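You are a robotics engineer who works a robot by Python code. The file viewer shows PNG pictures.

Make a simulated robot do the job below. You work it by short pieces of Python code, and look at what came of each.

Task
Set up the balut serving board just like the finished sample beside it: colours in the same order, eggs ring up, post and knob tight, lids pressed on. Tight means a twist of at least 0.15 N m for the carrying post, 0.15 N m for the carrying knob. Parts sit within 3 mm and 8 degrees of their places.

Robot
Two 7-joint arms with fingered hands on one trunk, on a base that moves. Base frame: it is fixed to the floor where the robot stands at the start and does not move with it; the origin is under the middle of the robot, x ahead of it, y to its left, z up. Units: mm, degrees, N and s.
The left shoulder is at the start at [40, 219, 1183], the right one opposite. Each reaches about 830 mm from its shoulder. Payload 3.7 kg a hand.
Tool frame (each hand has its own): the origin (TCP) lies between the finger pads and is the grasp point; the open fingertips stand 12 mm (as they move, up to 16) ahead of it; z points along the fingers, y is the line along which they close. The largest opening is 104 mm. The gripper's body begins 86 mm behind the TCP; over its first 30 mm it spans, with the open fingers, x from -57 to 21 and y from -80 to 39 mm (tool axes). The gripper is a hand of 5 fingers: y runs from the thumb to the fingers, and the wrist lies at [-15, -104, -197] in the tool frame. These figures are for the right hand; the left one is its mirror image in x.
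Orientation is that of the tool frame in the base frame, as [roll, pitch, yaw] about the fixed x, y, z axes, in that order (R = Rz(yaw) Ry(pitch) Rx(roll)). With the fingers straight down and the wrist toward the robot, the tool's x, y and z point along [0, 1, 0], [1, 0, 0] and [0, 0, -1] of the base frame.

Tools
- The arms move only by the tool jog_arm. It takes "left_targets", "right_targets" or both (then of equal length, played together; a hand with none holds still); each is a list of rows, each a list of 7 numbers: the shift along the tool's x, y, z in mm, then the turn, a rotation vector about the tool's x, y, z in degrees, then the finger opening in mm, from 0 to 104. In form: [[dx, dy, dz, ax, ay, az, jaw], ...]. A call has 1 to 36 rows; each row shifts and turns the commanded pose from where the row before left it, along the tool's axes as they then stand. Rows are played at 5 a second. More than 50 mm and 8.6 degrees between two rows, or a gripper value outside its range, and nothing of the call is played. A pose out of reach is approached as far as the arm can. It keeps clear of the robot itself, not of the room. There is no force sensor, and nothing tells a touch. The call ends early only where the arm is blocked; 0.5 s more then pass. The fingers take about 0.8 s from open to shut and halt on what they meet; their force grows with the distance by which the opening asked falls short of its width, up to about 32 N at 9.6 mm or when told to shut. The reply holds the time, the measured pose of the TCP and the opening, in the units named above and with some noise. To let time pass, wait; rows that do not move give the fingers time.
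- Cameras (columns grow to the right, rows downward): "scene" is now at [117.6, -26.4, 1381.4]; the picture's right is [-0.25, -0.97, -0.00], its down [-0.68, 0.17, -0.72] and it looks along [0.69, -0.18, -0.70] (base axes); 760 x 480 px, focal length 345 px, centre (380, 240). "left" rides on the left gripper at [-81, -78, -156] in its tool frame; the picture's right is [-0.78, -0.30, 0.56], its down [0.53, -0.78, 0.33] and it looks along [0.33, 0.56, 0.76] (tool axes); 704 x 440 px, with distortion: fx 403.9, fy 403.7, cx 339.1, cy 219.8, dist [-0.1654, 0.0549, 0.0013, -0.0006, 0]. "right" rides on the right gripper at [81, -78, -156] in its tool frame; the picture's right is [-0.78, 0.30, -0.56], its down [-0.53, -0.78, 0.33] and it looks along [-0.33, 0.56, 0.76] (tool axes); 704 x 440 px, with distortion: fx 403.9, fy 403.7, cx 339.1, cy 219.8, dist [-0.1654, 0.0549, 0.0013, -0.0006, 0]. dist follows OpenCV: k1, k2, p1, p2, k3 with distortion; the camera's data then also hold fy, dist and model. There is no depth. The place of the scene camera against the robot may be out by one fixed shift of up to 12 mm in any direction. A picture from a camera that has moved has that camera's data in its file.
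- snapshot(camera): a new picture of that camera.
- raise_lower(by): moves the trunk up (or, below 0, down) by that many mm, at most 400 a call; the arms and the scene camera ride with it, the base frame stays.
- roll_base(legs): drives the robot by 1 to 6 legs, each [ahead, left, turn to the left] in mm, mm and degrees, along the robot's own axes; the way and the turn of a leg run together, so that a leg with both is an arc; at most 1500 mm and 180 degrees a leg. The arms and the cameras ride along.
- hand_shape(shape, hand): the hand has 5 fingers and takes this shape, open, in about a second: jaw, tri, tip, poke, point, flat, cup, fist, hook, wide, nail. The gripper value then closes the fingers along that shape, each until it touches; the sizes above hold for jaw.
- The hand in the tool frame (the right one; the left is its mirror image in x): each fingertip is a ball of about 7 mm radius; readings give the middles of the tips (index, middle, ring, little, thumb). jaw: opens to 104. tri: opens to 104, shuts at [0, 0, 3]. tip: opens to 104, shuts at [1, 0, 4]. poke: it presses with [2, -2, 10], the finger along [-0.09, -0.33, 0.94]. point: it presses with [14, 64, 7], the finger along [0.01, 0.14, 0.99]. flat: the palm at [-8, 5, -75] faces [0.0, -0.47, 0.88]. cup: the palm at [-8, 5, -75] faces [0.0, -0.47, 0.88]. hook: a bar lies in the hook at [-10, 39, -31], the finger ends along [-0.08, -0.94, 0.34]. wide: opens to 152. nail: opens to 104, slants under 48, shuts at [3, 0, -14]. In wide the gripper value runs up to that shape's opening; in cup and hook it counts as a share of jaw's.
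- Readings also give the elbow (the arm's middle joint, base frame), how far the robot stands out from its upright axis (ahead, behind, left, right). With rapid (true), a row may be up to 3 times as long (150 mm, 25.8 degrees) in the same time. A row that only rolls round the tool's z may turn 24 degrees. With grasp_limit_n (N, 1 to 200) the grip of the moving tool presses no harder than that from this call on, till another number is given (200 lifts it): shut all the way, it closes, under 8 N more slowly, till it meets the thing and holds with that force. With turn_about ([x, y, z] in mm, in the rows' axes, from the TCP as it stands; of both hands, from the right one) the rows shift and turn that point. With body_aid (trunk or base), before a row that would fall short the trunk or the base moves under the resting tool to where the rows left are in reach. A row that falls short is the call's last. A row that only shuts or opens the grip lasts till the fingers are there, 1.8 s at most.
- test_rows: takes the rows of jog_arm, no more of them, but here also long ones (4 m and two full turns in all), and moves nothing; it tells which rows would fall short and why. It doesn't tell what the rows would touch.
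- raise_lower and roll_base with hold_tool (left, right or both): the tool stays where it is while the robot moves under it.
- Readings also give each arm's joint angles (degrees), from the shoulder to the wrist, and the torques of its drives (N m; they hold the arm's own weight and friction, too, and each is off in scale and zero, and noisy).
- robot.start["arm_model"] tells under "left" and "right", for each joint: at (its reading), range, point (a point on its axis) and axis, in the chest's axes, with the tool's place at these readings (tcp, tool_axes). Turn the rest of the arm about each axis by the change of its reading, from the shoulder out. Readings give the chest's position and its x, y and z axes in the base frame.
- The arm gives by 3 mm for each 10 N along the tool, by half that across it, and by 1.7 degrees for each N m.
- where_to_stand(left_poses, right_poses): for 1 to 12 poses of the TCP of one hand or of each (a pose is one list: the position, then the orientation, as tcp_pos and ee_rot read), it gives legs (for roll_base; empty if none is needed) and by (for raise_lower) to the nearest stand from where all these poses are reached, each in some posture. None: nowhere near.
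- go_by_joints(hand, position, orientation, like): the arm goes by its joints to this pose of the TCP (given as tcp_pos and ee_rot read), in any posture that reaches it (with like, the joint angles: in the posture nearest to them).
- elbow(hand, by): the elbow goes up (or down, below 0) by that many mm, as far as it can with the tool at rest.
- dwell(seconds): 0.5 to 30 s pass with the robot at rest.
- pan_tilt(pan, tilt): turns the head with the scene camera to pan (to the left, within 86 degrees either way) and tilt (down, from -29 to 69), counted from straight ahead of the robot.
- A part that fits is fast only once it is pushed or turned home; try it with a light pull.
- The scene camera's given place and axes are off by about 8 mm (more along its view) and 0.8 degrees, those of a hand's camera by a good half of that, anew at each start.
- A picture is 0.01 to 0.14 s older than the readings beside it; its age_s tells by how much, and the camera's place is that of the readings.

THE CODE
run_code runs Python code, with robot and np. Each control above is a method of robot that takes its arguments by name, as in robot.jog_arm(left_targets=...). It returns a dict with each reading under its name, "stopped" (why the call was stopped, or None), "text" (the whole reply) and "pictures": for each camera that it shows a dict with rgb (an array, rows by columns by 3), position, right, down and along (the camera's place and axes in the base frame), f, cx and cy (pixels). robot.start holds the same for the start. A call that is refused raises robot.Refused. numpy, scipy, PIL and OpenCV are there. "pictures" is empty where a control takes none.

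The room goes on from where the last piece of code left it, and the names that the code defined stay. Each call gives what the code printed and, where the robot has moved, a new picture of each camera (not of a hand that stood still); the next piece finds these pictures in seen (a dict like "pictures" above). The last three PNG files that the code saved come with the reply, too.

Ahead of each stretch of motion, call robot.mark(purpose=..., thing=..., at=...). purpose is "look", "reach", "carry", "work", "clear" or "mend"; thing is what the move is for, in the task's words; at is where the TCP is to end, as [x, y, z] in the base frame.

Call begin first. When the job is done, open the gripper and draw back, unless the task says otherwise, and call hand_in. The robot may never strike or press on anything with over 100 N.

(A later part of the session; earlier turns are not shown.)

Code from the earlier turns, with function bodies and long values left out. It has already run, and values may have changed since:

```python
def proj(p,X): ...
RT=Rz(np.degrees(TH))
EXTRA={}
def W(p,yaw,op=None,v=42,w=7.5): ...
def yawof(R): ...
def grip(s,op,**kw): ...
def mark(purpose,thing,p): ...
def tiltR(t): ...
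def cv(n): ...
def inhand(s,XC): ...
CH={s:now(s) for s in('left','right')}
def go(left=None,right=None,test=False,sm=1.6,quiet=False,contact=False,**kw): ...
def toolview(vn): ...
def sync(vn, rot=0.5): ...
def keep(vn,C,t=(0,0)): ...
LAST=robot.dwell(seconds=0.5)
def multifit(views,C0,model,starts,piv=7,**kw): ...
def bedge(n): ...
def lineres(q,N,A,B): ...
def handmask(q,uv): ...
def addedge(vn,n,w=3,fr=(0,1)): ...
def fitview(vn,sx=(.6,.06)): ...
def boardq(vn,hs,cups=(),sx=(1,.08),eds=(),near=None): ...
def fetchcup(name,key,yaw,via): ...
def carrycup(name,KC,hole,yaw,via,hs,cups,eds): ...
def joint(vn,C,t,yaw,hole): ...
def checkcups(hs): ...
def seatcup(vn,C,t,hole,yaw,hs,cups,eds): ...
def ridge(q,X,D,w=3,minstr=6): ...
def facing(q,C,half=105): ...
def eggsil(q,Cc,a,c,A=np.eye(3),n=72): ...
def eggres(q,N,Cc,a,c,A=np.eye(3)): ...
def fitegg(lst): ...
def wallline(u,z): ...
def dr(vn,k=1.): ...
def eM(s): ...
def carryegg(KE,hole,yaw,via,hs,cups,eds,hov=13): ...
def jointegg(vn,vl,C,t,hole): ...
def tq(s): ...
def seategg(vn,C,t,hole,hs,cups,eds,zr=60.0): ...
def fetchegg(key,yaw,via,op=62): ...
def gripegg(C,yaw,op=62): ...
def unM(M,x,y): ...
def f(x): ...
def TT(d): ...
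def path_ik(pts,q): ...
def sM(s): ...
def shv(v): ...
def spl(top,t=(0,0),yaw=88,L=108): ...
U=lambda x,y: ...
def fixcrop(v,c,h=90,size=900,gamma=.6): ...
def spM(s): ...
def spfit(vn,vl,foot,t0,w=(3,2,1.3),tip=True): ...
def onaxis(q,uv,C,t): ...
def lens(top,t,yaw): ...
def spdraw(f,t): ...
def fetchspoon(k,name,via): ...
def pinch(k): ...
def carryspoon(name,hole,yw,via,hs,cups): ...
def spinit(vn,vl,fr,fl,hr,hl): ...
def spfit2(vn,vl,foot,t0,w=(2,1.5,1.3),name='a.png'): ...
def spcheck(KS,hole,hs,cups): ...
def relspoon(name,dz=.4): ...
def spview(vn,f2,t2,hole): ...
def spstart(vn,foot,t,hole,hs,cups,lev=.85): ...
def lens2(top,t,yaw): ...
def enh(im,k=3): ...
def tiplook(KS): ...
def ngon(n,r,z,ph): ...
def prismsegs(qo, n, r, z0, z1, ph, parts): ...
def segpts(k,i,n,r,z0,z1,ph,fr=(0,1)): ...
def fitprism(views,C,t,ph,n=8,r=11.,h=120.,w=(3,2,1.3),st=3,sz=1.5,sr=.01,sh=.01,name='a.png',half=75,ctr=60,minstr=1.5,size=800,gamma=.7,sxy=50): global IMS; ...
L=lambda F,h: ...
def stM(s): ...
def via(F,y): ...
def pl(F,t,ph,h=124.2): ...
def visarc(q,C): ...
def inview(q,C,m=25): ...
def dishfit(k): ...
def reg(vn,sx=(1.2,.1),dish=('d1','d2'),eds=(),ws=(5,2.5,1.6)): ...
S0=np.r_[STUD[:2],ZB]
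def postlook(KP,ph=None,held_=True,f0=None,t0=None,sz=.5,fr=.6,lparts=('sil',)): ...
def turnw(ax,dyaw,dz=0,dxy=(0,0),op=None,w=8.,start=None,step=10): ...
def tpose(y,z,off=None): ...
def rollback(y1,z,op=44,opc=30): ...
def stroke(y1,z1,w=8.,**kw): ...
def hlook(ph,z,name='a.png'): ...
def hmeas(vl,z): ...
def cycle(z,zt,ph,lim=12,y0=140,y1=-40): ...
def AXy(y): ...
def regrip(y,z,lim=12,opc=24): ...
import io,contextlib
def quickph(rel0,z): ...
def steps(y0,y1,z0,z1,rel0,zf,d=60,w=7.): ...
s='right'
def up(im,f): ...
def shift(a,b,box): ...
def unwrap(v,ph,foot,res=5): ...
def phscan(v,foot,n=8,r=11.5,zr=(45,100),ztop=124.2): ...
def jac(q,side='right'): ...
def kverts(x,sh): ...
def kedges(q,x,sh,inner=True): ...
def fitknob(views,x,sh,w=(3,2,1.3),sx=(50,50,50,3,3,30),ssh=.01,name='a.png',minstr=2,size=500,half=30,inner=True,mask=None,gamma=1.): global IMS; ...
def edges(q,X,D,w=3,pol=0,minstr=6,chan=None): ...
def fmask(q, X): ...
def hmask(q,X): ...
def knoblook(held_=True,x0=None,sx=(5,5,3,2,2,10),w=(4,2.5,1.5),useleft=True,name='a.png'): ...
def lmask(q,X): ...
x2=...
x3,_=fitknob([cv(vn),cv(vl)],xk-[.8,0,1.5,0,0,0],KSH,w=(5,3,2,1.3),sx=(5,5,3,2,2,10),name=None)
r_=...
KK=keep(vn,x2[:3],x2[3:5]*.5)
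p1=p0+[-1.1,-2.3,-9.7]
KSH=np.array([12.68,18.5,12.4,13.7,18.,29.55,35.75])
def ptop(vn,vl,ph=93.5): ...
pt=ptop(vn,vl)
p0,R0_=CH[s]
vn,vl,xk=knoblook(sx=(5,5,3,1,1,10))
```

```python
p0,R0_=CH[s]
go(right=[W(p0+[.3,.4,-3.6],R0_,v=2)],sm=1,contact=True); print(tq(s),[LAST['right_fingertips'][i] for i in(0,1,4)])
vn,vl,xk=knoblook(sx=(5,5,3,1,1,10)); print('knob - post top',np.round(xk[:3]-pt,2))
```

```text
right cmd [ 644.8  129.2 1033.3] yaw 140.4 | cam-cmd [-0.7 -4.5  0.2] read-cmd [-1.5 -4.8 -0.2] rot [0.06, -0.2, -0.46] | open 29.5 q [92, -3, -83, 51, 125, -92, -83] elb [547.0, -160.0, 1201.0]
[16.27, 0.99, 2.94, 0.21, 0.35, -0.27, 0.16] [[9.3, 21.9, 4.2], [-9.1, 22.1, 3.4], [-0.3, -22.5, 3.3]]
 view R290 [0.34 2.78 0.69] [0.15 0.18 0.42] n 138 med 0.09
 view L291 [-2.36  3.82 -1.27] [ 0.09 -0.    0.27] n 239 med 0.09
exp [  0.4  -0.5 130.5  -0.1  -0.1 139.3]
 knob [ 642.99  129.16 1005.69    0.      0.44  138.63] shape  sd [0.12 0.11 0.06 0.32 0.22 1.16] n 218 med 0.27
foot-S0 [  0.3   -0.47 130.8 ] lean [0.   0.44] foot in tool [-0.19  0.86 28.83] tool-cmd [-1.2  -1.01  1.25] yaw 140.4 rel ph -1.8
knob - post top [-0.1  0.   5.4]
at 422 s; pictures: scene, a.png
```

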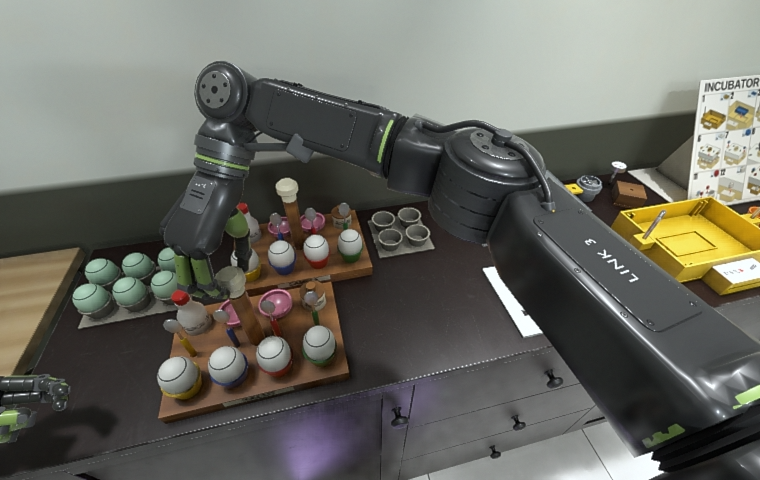

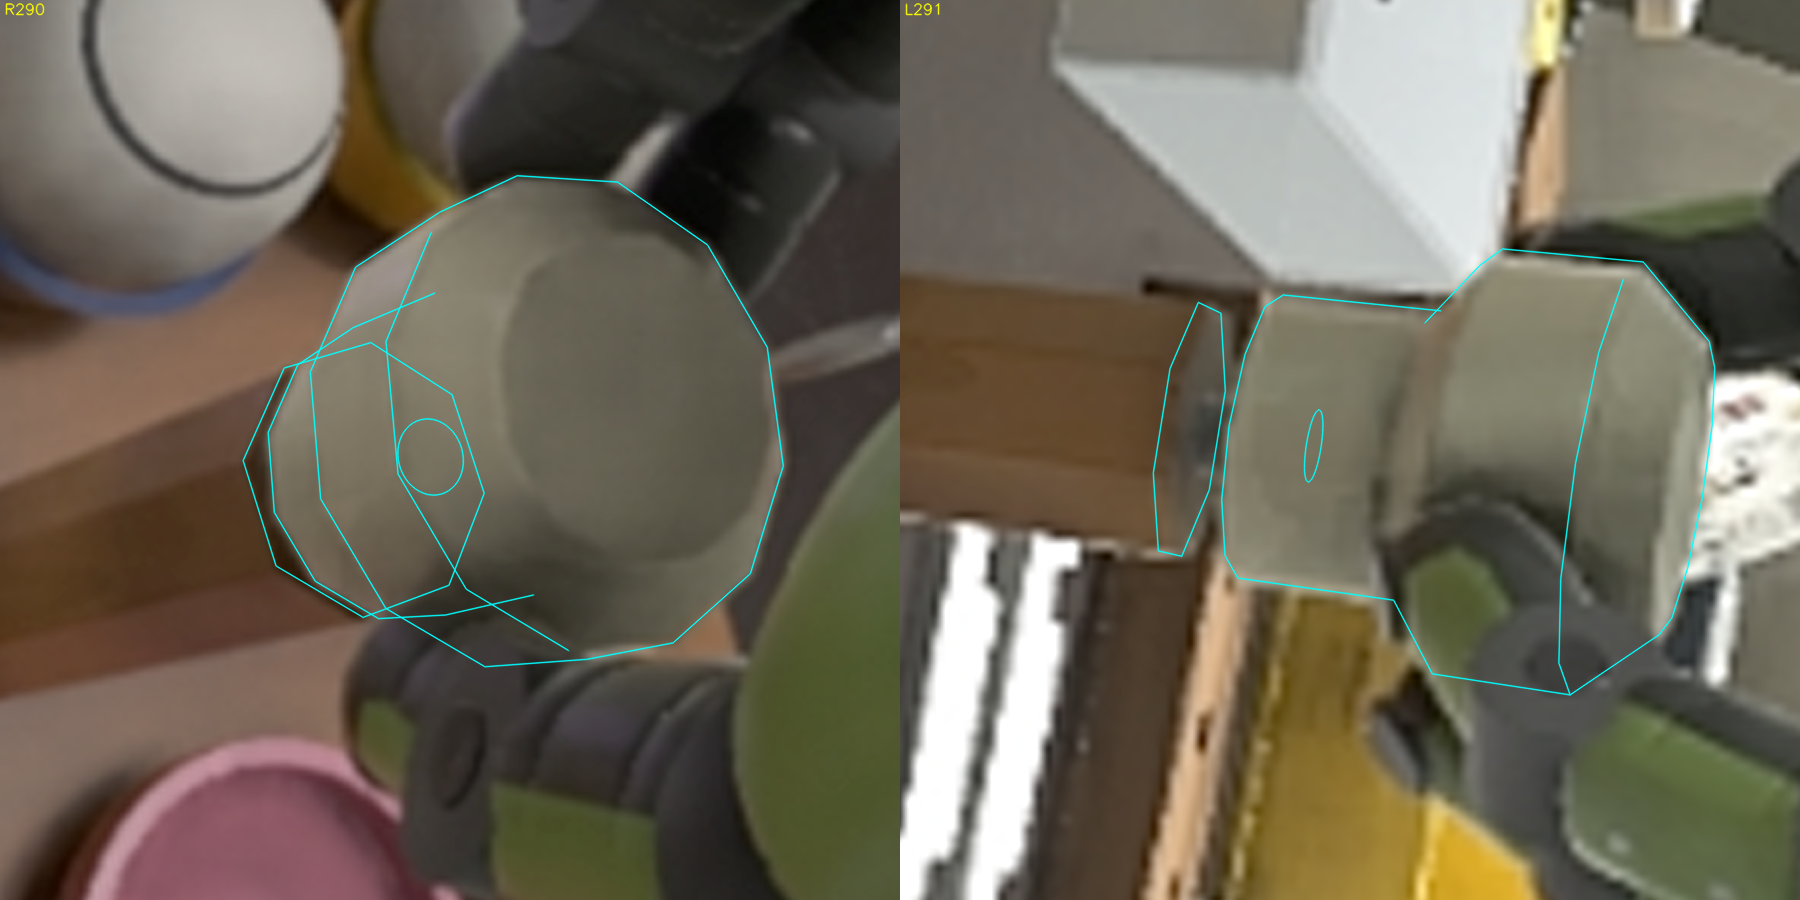

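```python
sync(vn,.5); print(CH[s][0])
KA=np.array([643.0,129.15])
def AXy(y): return KA+(140-y)/180*np.array([1.,1.])
OFF=np.array([-.2,.8,0])
z0=CH[s][0][2]; mark('work','carrying knob',np.r_[KA,z0-.6])
p0,R0_=CH[s]
go(right=[W(*tpose(y,z0),w=8) for y in range(130,-41,-10)],sm=1.2,test=True)
stroke(-40,z0-.6)
vn,vl,xk=knoblook(sx=(5,5,3,1,1,10)); print('knob - post top',np.round(xk[:3]-pt,2))
```

```text
sync [-1.2  -1.01  1.25] [ 0.17  0.   -0.03]
[ 643.6  128.2 1034.5]
24 rows every row is in reach
right fingertips at the last pose, as now bent (base frame): [[677.0, -7.0, 1028.0], [663.0, -18.0, 1028.0], [634.0, -8.0, 1097.0], [624.0, -14.0, 1103.0], [642.0, 23.0, 1029.0]]
right cmd [ 643.4  131.1 1033.9] yaw -40.0 | cam-cmd [ 0.7 -3.9 -0.7] read-cmd [ 0.5 -4.8 -1.4] rot [-0.12, -0.27, -0.44] | open 29.1 q [105, -12, -96, 78, 77, -107, 126] elb [526.0, -111.0, 1257.0]
[13.42, 2.74, 3.86, -1.6, -0.25, -0.17, 0.28] [[9.3, 21.9, 4.2], [-9.1, 22.1, 3.4], [-0.3, -22.5, 3.3]]
 view R292 [-4.68  1.7   0.27] [ 0.08 -0.05  0.83] n 103 med 0.05
 view L293 [-2.46  4.19 -1.36] [0.08 0.01 0.29] n 233 med 0.08
exp [ -0.3  -0.7 129.4  -0.1  -0.3 -40.7]
 knob [ 642.63  129.09 1005.09   -0.27   -0.05  -41.11] shape  sd [0.1  0.1  0.07 0.26 0.2  0.96] n 230 med 0.19
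foot-S0 [ -0.06  -0.54 130.21] lean [-0.27 -0.05] foot in tool [ 0.03  0.83 28.33] tool-cmd [-1.6  -1.46 -0.5 ] yaw -39.6 rel ph -1.5
knob - post top [-0.4 -0.   4.8]
at 427 s; pictures: scene, right, a.png
```

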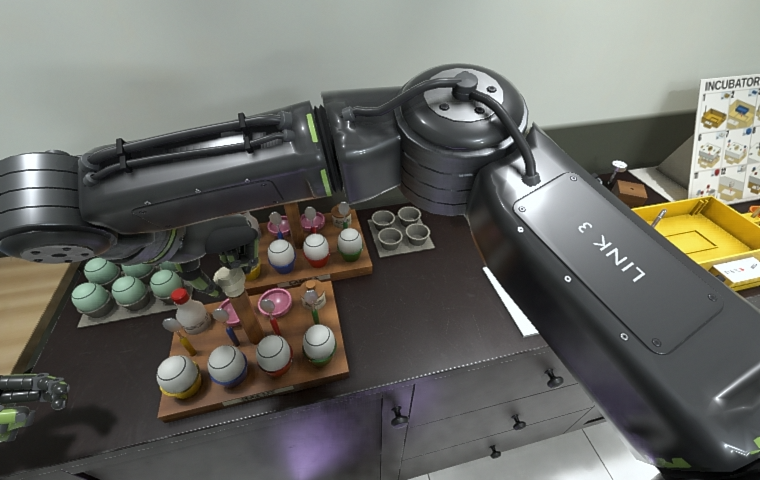

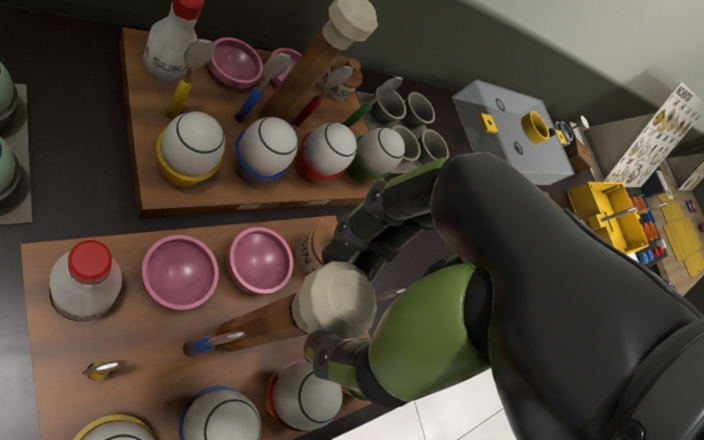

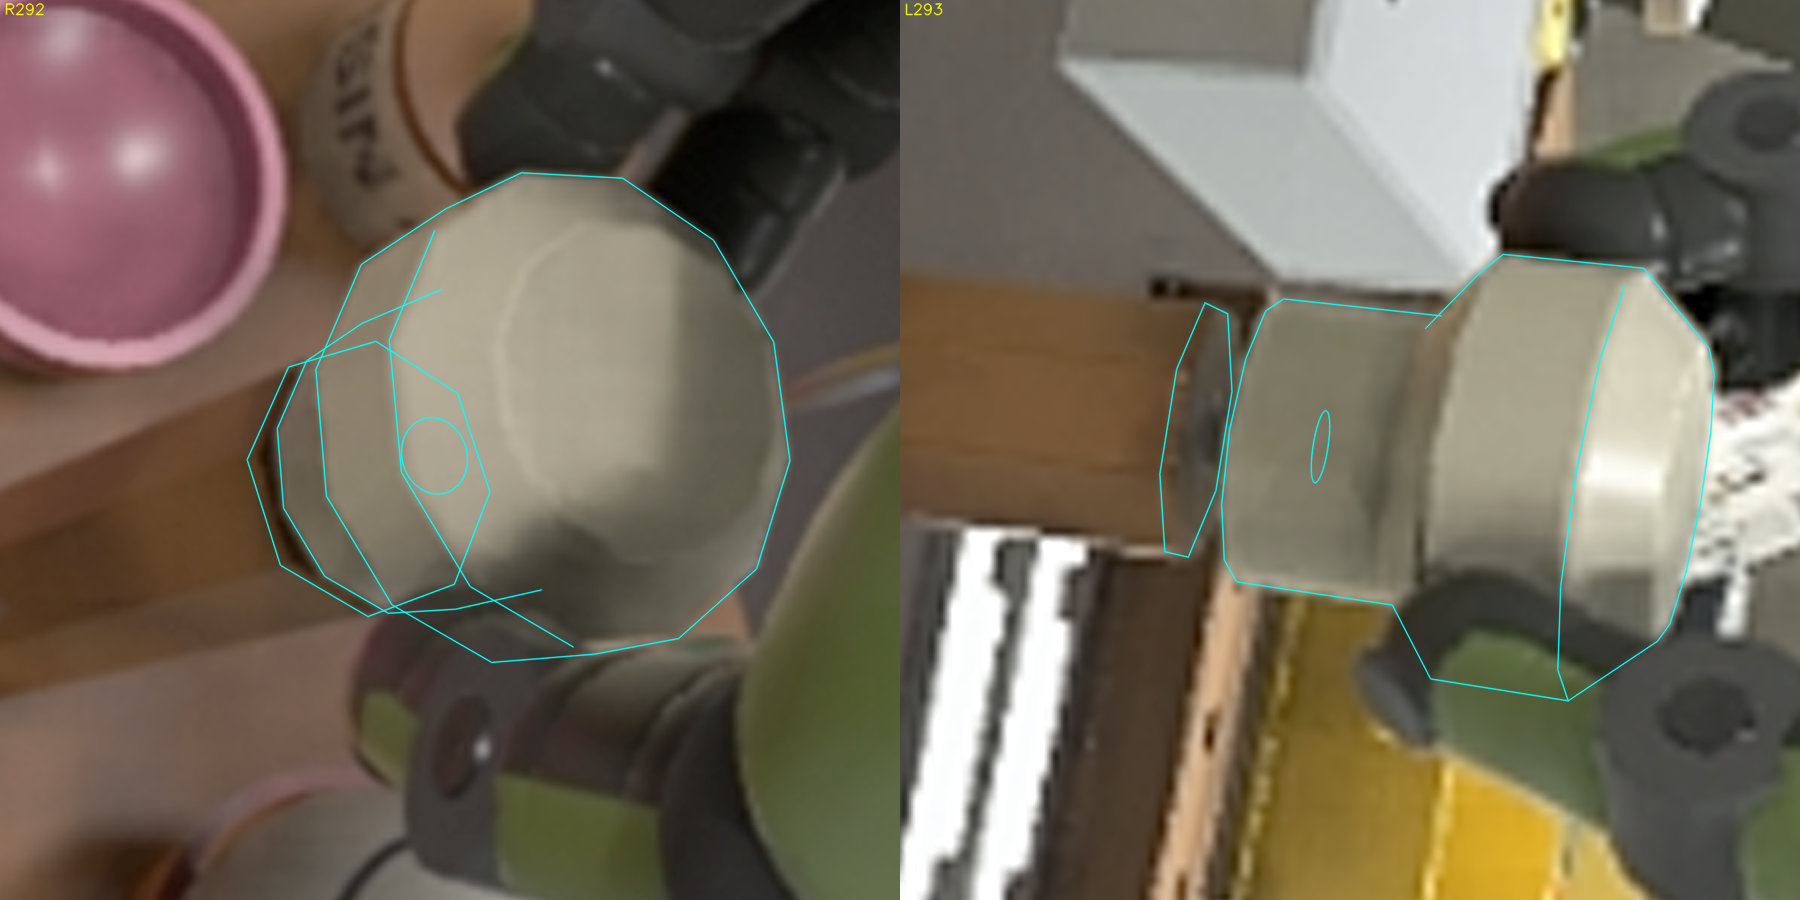

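```python
zk=xk[2]
mark('work','carrying knob',np.r_[KA,zk+28.3])
rollback(140,zk+28.3+.8,op=56,opc=44)
vn,vl,xk=knoblook(x0=np.r_[KA,zk,0,0,139],sx=(1,1,1,.5,.5,10)); print('knob - post top',np.round(xk[:3]-pt,2))
```

```text
right cmd [ 643.5  128.5 1034.2] yaw 140.0 | cam-cmd [-0.9 -2.7 -1.7] read-cmd [-0.4 -4.  -1.5] rot [-0.27, -0.1, -0.21] | open 44.2 q [91, -4, -82, 51, 122, -92, -82] elb [547.0, -160.0, 1200.0]
 view R294 [1.63 2.35 0.31] [0.1  0.2  0.36] n 134 med 0.09
 view L295 [-2.3   4.04 -1.17] [ 0.1  -0.01  0.28] n 237 med 0.08
 knob [ 643.16  129.13 1005.21   -0.22    0.4   138.43] shape  sd [0.1  0.11 0.06 0.24 0.19 1.11] n 227 med 0.26
foot-S0 [  0.48  -0.5  130.33] lean [-0.22  0.4 ] foot in tool [-0.2   0.56 27.84] tool-cmd [ 0.04  0.24 -1.14] yaw 140.2 rel ph -1.7
knob - post top [ 0.1 -0.   4.9]
at 432 s; pictures: scene, right, a.png
```

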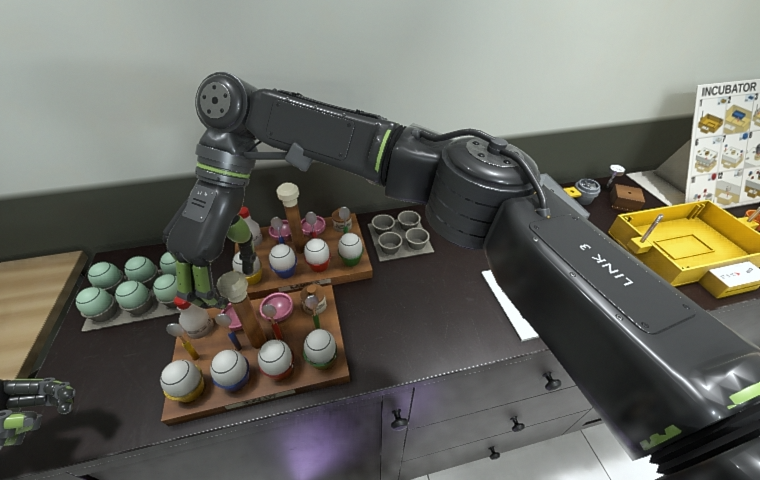

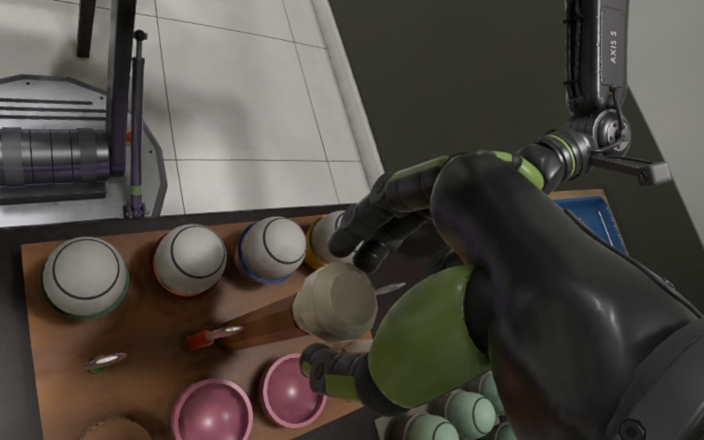

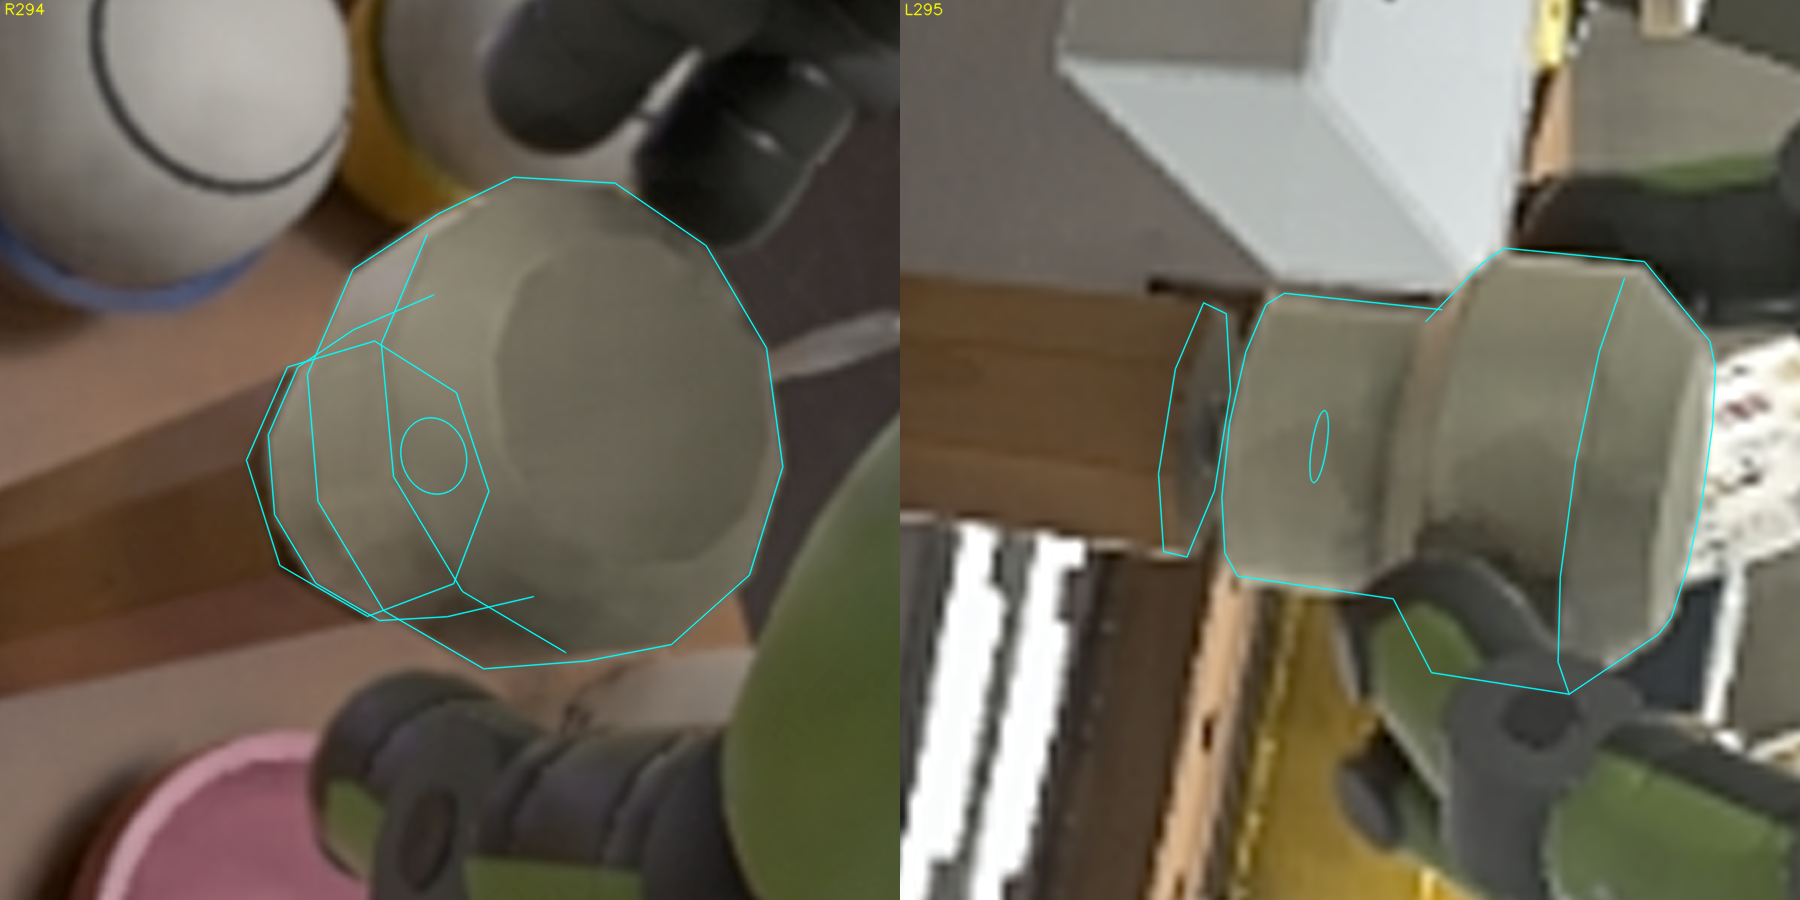

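```python
def kcycle(n):
    global vn,vl,xk
    for i in range(n):
        with contextlib.redirect_stdout(io.StringIO()): sync(vn,.5)
        z0=CH[s][0][2]; zk=xk[2]
        mark('work','carrying knob',np.r_[KA,z0-.6])
        grip(s,22,grasp_limit_n=12)
        stroke(-40,z0-.65,quiet=True)
        with contextlib.redirect_stdout(io.StringIO()):
            rollback(140,zk-.62+28.2,op=56,opc=44)
            vn,vl,xk=knoblook(x0=np.r_[KA,zk-.6,0,0,139],sx=(1,1,1,.5,.5,10))
        tp,tR=toolview(vn); ft=tR.T@(xk[:3]-tp); relp=(xk[5]-yawof(tR)+15)%30-15
        with np.printoptions(precision=2,suppress=True): print('gap',xk[:3]-pt,'in tool',ft,'rel %.1f'%relp,'left',RT.T@EXTRA[vl][:3],EXTRA[vl][3:],'q',np.round(LAST['right_joint angles']))
        if np.hypot(ft[0]+.1,ft[1]-.8)>1.4 or abs(ft[2]-28.2)>1.6 or abs(relp)>6 or zk-xk[2]<.25: print('CHECK'); break
kcycle(3)
```

```text
right opening 32.4 tips [[8.3, 20.8, 3.8], [-9.2, 21.7, 3.7], [0.2, -23.7, 2.5]]
[14.99, 2.44, 5.0, -1.19, -0.39, -0.17, 0.28] [[8.6, 22.6, 3.8], [-8.8, 22.9, 4.1], [-0.4, -22.8, 2.8]]
gap [-0.11  0.2   4.17] in tool [ 0.21  0.65 29.4 ] rel -2.2 left [-2.7   3.84 -0.79] [ 0.09 -0.04  0.3 ] q [ 91.  -4. -82.  51. 122. -92. -82.]
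right opening 31.3 tips [[9.0, 21.7, 3.8], [-8.0, 22.7, 4.3], [0.2, -23.9, 3.8]]
[14.82, 2.34, 4.79, -1.11, -0.49, -0.15, 0.31] [[9.0, 21.7, 3.8], [-9.4, 22.5, 4.0], [0.0, -23.2, 2.7]]
gap [0.03 0.11 3.61] in tool [-0.05  0.95 28.54] rel -1.6 left [-2.07  4.49 -1.71] [ 0.24 -0.09  0.39] q [ 89.  -3. -81.  52. 120. -92. -82.]
right opening 31.5 tips [[8.3, 22.0, 3.8], [-9.0, 23.3, 3.5], [0.2, -24.7, 2.8]]
[15.47, 0.97, 5.4, -0.39, -0.26, -0.5, 0.22] [[8.3, 22.0, 3.8], [-9.0, 23.3, 3.5], [-0.6, -23.1, 3.1]]
gap [0.03 0.07 2.95] in tool [-0.73  0.8  29.21] rel -2.3 left [-2.42  3.42 -0.88] [ 0.09 -0.03  0.27] q [ 86.  -4. -76.  52. 115. -94. -81.]
at 468 s; pictures: scene, a.png
```

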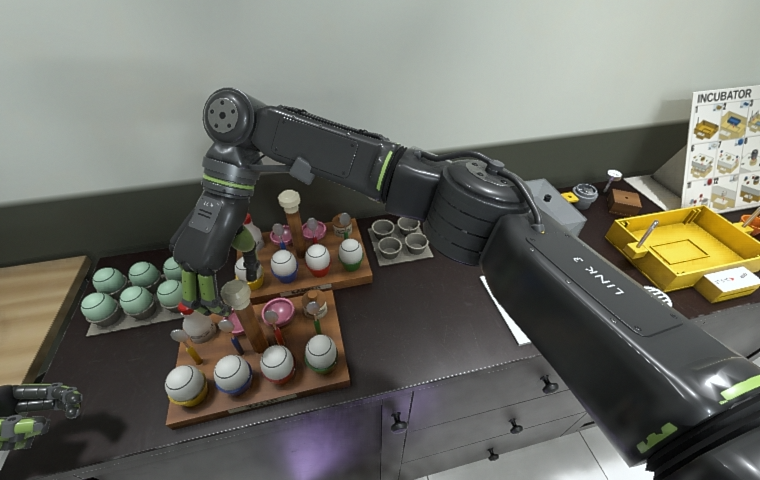

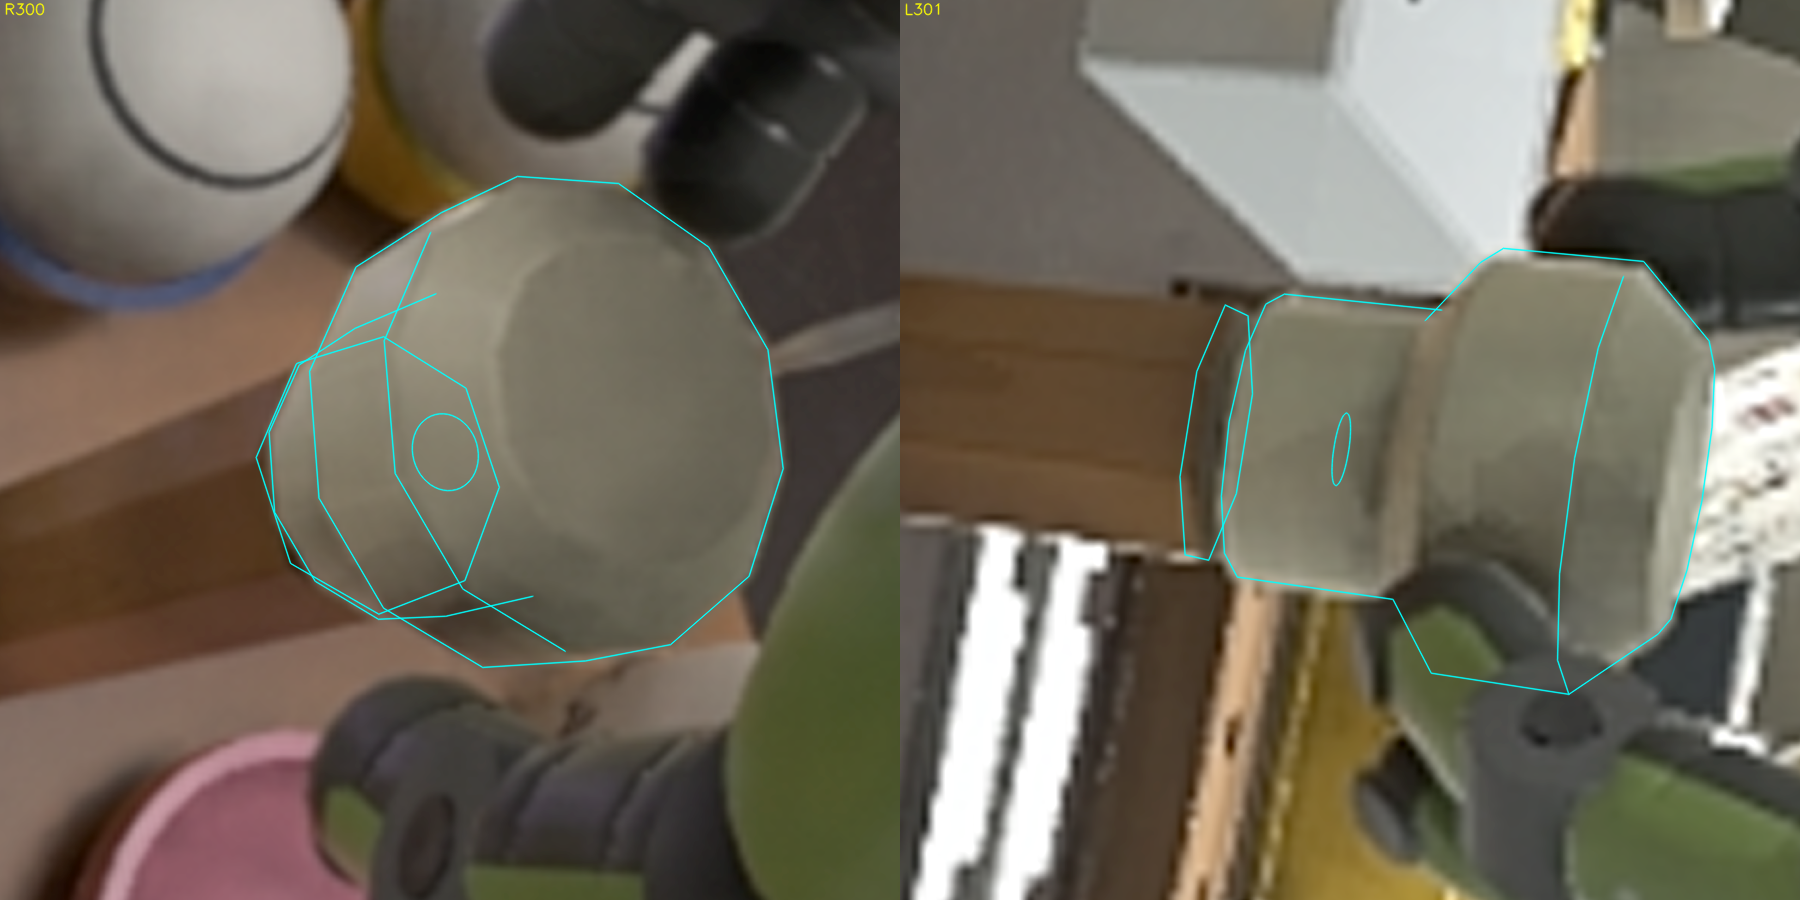

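```python
kcycle(3)
```

```text
right opening 33.3 tips [[8.2, 22.4, 3.8], [-8.7, 23.0, 2.9], [0.1, -22.0, 2.7]]
[15.14, 1.71, 4.95, -0.65, -0.34, -0.28, 0.22] [[8.2, 22.4, 3.8], [-9.3, 24.0, 3.2], [0.1, -21.1, 2.9]]
gap [-0.01  0.06  2.29] in tool [ 0.02  0.36 28.49] rel -3.3 left [-2.41  3.64 -0.82] [ 0.1  -0.01  0.27] q [ 86.  -4. -75.  52. 114. -94. -81.]
right opening 32.5 tips [[8.6, 22.9, 4.0], [-10.0, 24.1, 3.2], [0.2, -22.9, 3.2]]
[15.47, 2.3, 4.63, -0.97, -0.52, -0.7, 0.21] [[8.6, 22.9, 4.0], [-8.7, 22.7, 3.6], [-0.7, -22.1, 3.2]]
gap [-0.05  0.19  1.61] in tool [-0.5   1.01 29.04] rel -1.6 left [-2.61  3.39 -0.83] [ 0.09 -0.03  0.28] q [ 86.  -4. -75.  52. 114. -94. -81.]
right opening 34.1 tips [[8.0, 22.9, 2.3], [-8.7, 23.8, 2.8], [0.5, -23.3, 3.2]]
[14.59, 1.17, 5.35, -0.8, -0.41, -0.25, 0.25] [[8.3, 23.5, 3.7], [-9.6, 24.4, 4.0], [-0.1, -22.0, 2.8]]
gap [0.02 0.02 1.15] in tool [ 0.11 -0.13 28.36] rel -1.8 left [-2.59  3.32 -0.72] [ 0.1  -0.02  0.28] q [ 85.  -4. -75.  52. 114. -94. -81.]
at 501 s; pictures: scene, a.png
```

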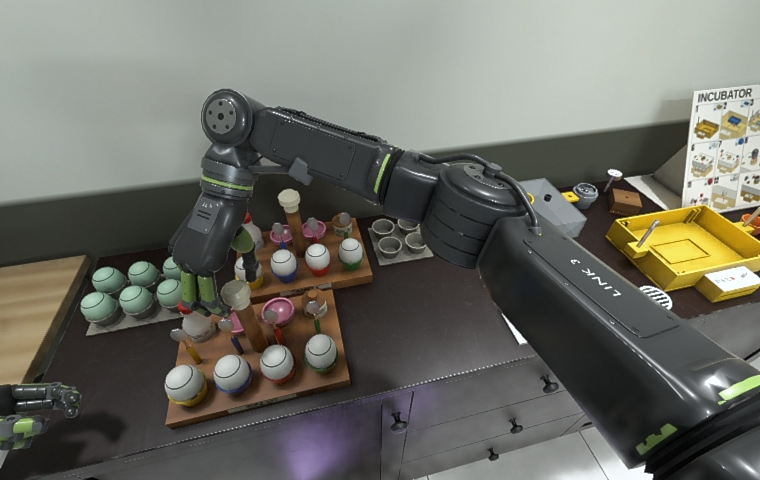

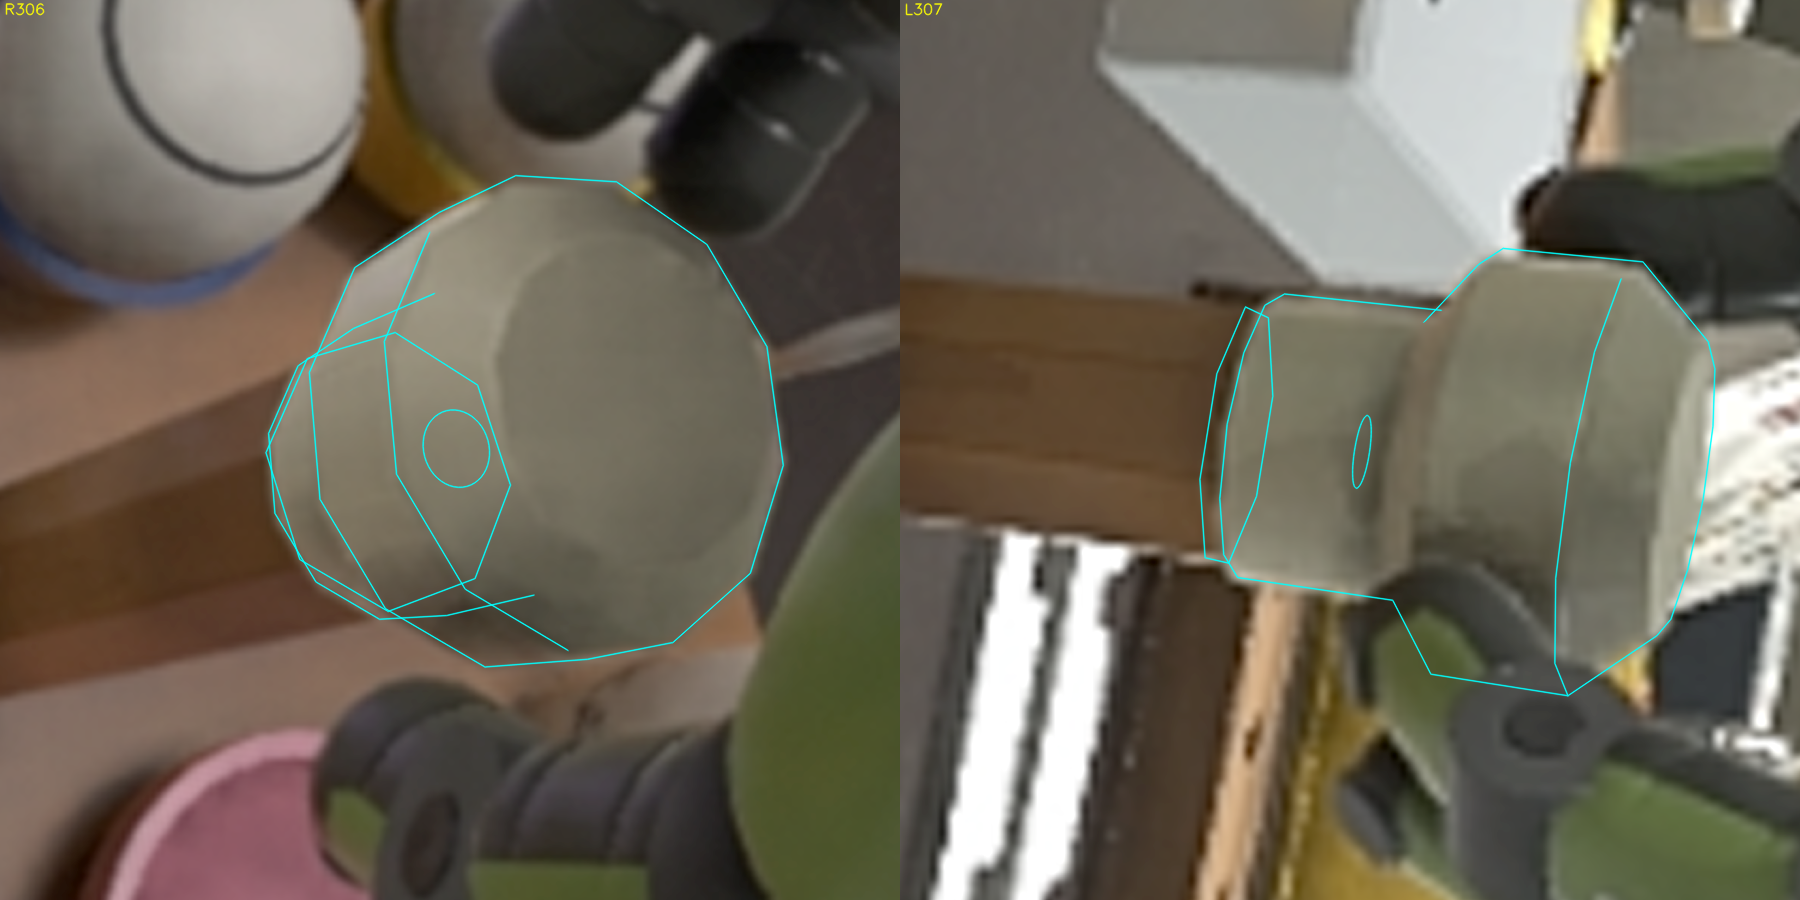

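```python
def kstate(rel0,z=None):
    global vn,vl,xk
    with contextlib.redirect_stdout(io.StringIO()):
        y=yawof(CH[s][1]); vn,vl,xk=knoblook(x0=np.r_[KA,xk[2] if z is None else z,0,0,y+rel0],sx=(1,1,1,.5,.5,20),w=(4,3,2,1.5))
        alts=[fitknob([cv(vn)],np.r_[xk[:5],xk[5]+d],KSH,w=(4,3,2,1.5),sx=(.5,.5,.3,.3,.3,20),name=None)[0][5] for d in(-8,0,8)]
        pp,_=phscan(vn,S0+[0,0,.5],zr=(45,100))
    tp,tR=toolview(vn); y=yawof(tR)
    with np.printoptions(precision=2,suppress=True): print('  yaw %.1f (cmd %.0f) knob %.1f rel %.1f alts'%(y,yawof(CH[s][1]),xk[5],xk[5]-y),np.array(alts)-y,'gap %.2f'%(xk[2]-pt[2]),'in tool',tR.T@(xk[:3]-tp),'tool-cmd',tp-CH[s][0],'post %.1f'%pp,'left',RT.T@EXTRA[vl][:3],EXTRA[vl][5].round(2))
    return xk[5]-y
with contextlib.redirect_stdout(io.StringIO()): sync(vn,.5)
p0,R0_=CH[s]; z0=p0[2]
mark('work','carrying knob',np.r_[KA,z0-.6])
grip(s,22,grasp_limit_n=12); print(tq(s))
r0=r=kstate(-2)
for y in (60,20,-10,-25,-40):
    stroke(y,z0-.62*(140-y)/180,w=7,quiet=True); r=kstate(r)
    if abs(r-r0)>3.5: print('LAG'); break
```

```text
right opening 31.5 tips [[9.5, 22.1, 3.7], [-8.7, 21.5, 4.7], [0.0, -24.5, 3.0]]
[18.19, -0.01, 4.24, 1.83, 0.93, 0.16, 0.25]
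  yaw 140.2 (cmd 140) knob 139.0 rel -1.1 alts [-0.04  0.03  0.06] gap 1.04 in tool [ 0.34  0.23 28.21] tool-cmd [ 0.33  0.12 -0.25] post 3.5 left [-2.4   3.6  -0.52] 0.27
[17.03, 0.66, 6.69, -0.16, -0.29, 0.83, 0.28] [[9.5, 22.1, 3.7], [-7.6, 21.7, 3.9], [1.1, -24.1, 3.3]]
  yaw 60.6 (cmd 60) knob 58.7 rel -1.9 alts [-0.55 -0.62 -0.48] gap 0.80 in tool [ 0.72  0.45 28.17] tool-cmd [-0.73 -0.66 -0.26] post 2.5 left [-2.6   3.89 -0.67] 0.28
[16.26, 1.52, 6.61, -0.35, -0.81, -0.07, 0.17] [[9.5, 22.1, 3.7], [-7.6, 21.7, 3.9], [0.3, -23.9, 2.4]]
  yaw 20.2 (cmd 20) knob 19.2 rel -1.0 alts [-0.64 -0.55 -0.52] gap 0.92 in tool [ 0.49  0.62 28.79] tool-cmd [-1.5  -0.49  0.61] post 1.5 left [-2.55  3.5  -0.74] 0.28
[16.18, 1.37, 6.2, -0.56, -0.75, -0.29, 0.27] [[9.5, 22.1, 3.7], [-7.6, 21.7, 3.9], [0.3, -23.9, 2.4]]
  yaw -9.3 (cmd -10) knob -9.3 rel -0.0 alts [-0.25 -0.22 -0.19] gap 0.49 in tool [ 0.64  0.6  28.63] tool-cmd [-1.81 -0.7   0.12] post 5.0 left [-2.61  5.16  0.84] 0.3
[15.52, 2.01, 5.52, -0.28, -0.5, -0.93, 0.3] [[9.5, 22.1, 3.7], [-8.0, 23.6, 3.3], [-0.2, -23.3, 2.6]]
  yaw -24.6 (cmd -25) knob -20.6 rel 4.1 alts [4.16 4.18 3.35] gap 0.36 in tool [-0.09  0.87 28.74] tool-cmd [-2.27 -0.43  0.16] post 4.5 left [-2.51  5.29  0.73] 0.3
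LAG
at 509 s; pictures: scene, right, a.png
```

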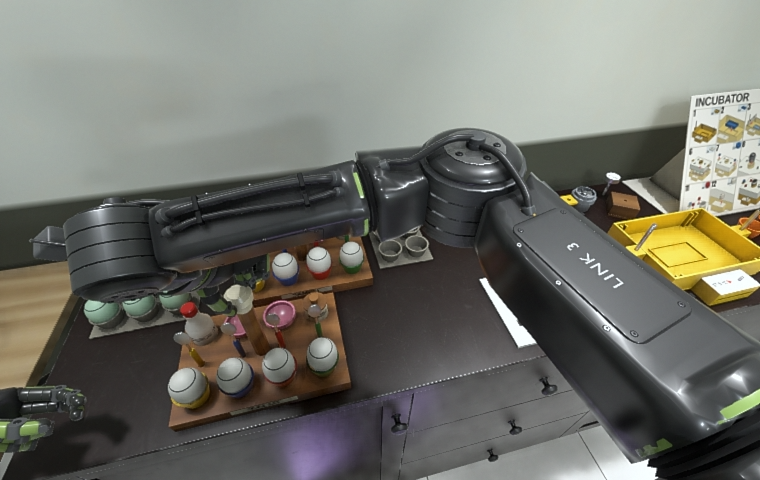

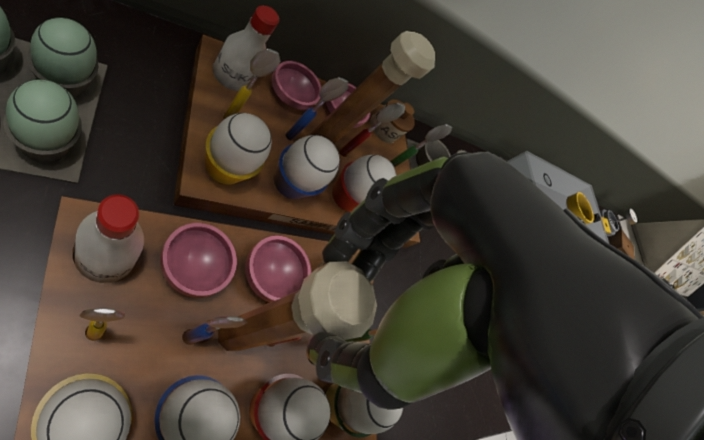

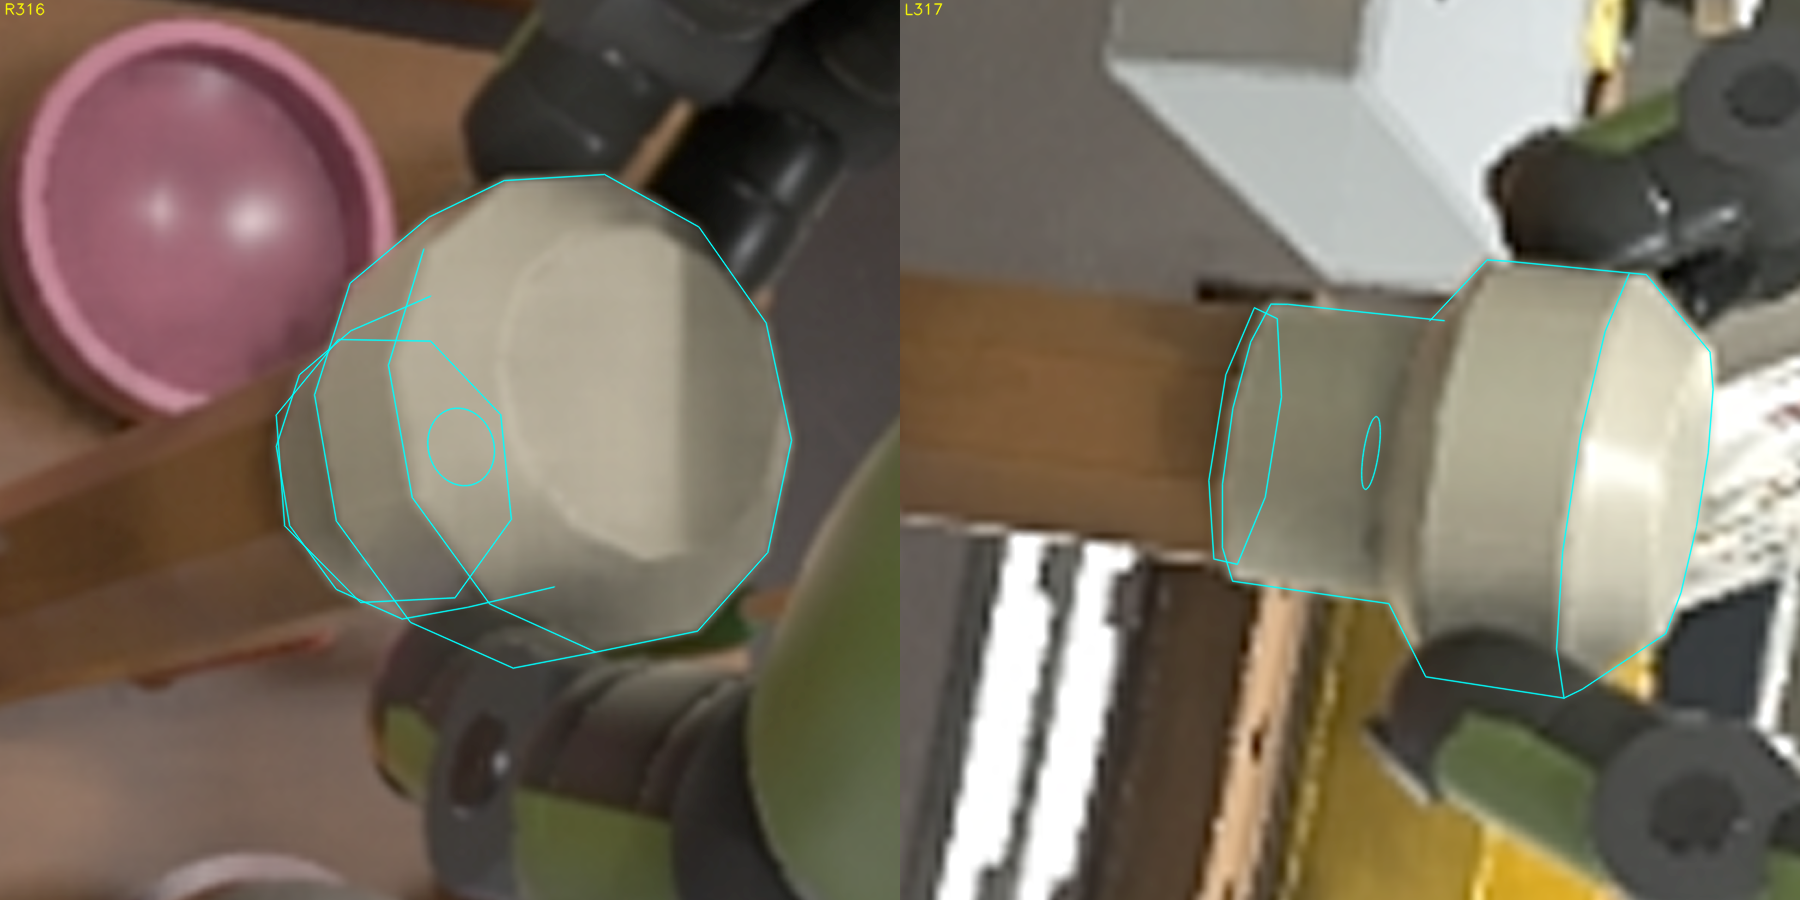

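```python
stroke(-35,z0-.62*(175)/180,w=5,quiet=True); r=kstate(r+4)
```

```text
[15.13, 2.3, 4.74, -0.57, -0.38, -0.95, 0.23] [[10.0, 23.0, 4.0], [-10.0, 22.0, 4.1], [-0.9, -24.2, 3.3]]
  yaw -34.6 (cmd -35) knob -29.7 rel 4.9 alts [5.22 5.29 5.28] gap 0.34 in tool [ 0.56  0.4  28.32] tool-cmd [-2.38 -0.91 -0.25] post 3.0 left [-2.61  5.07  0.48] 0.3
at 511 s; pictures: scene, right, a.png
```

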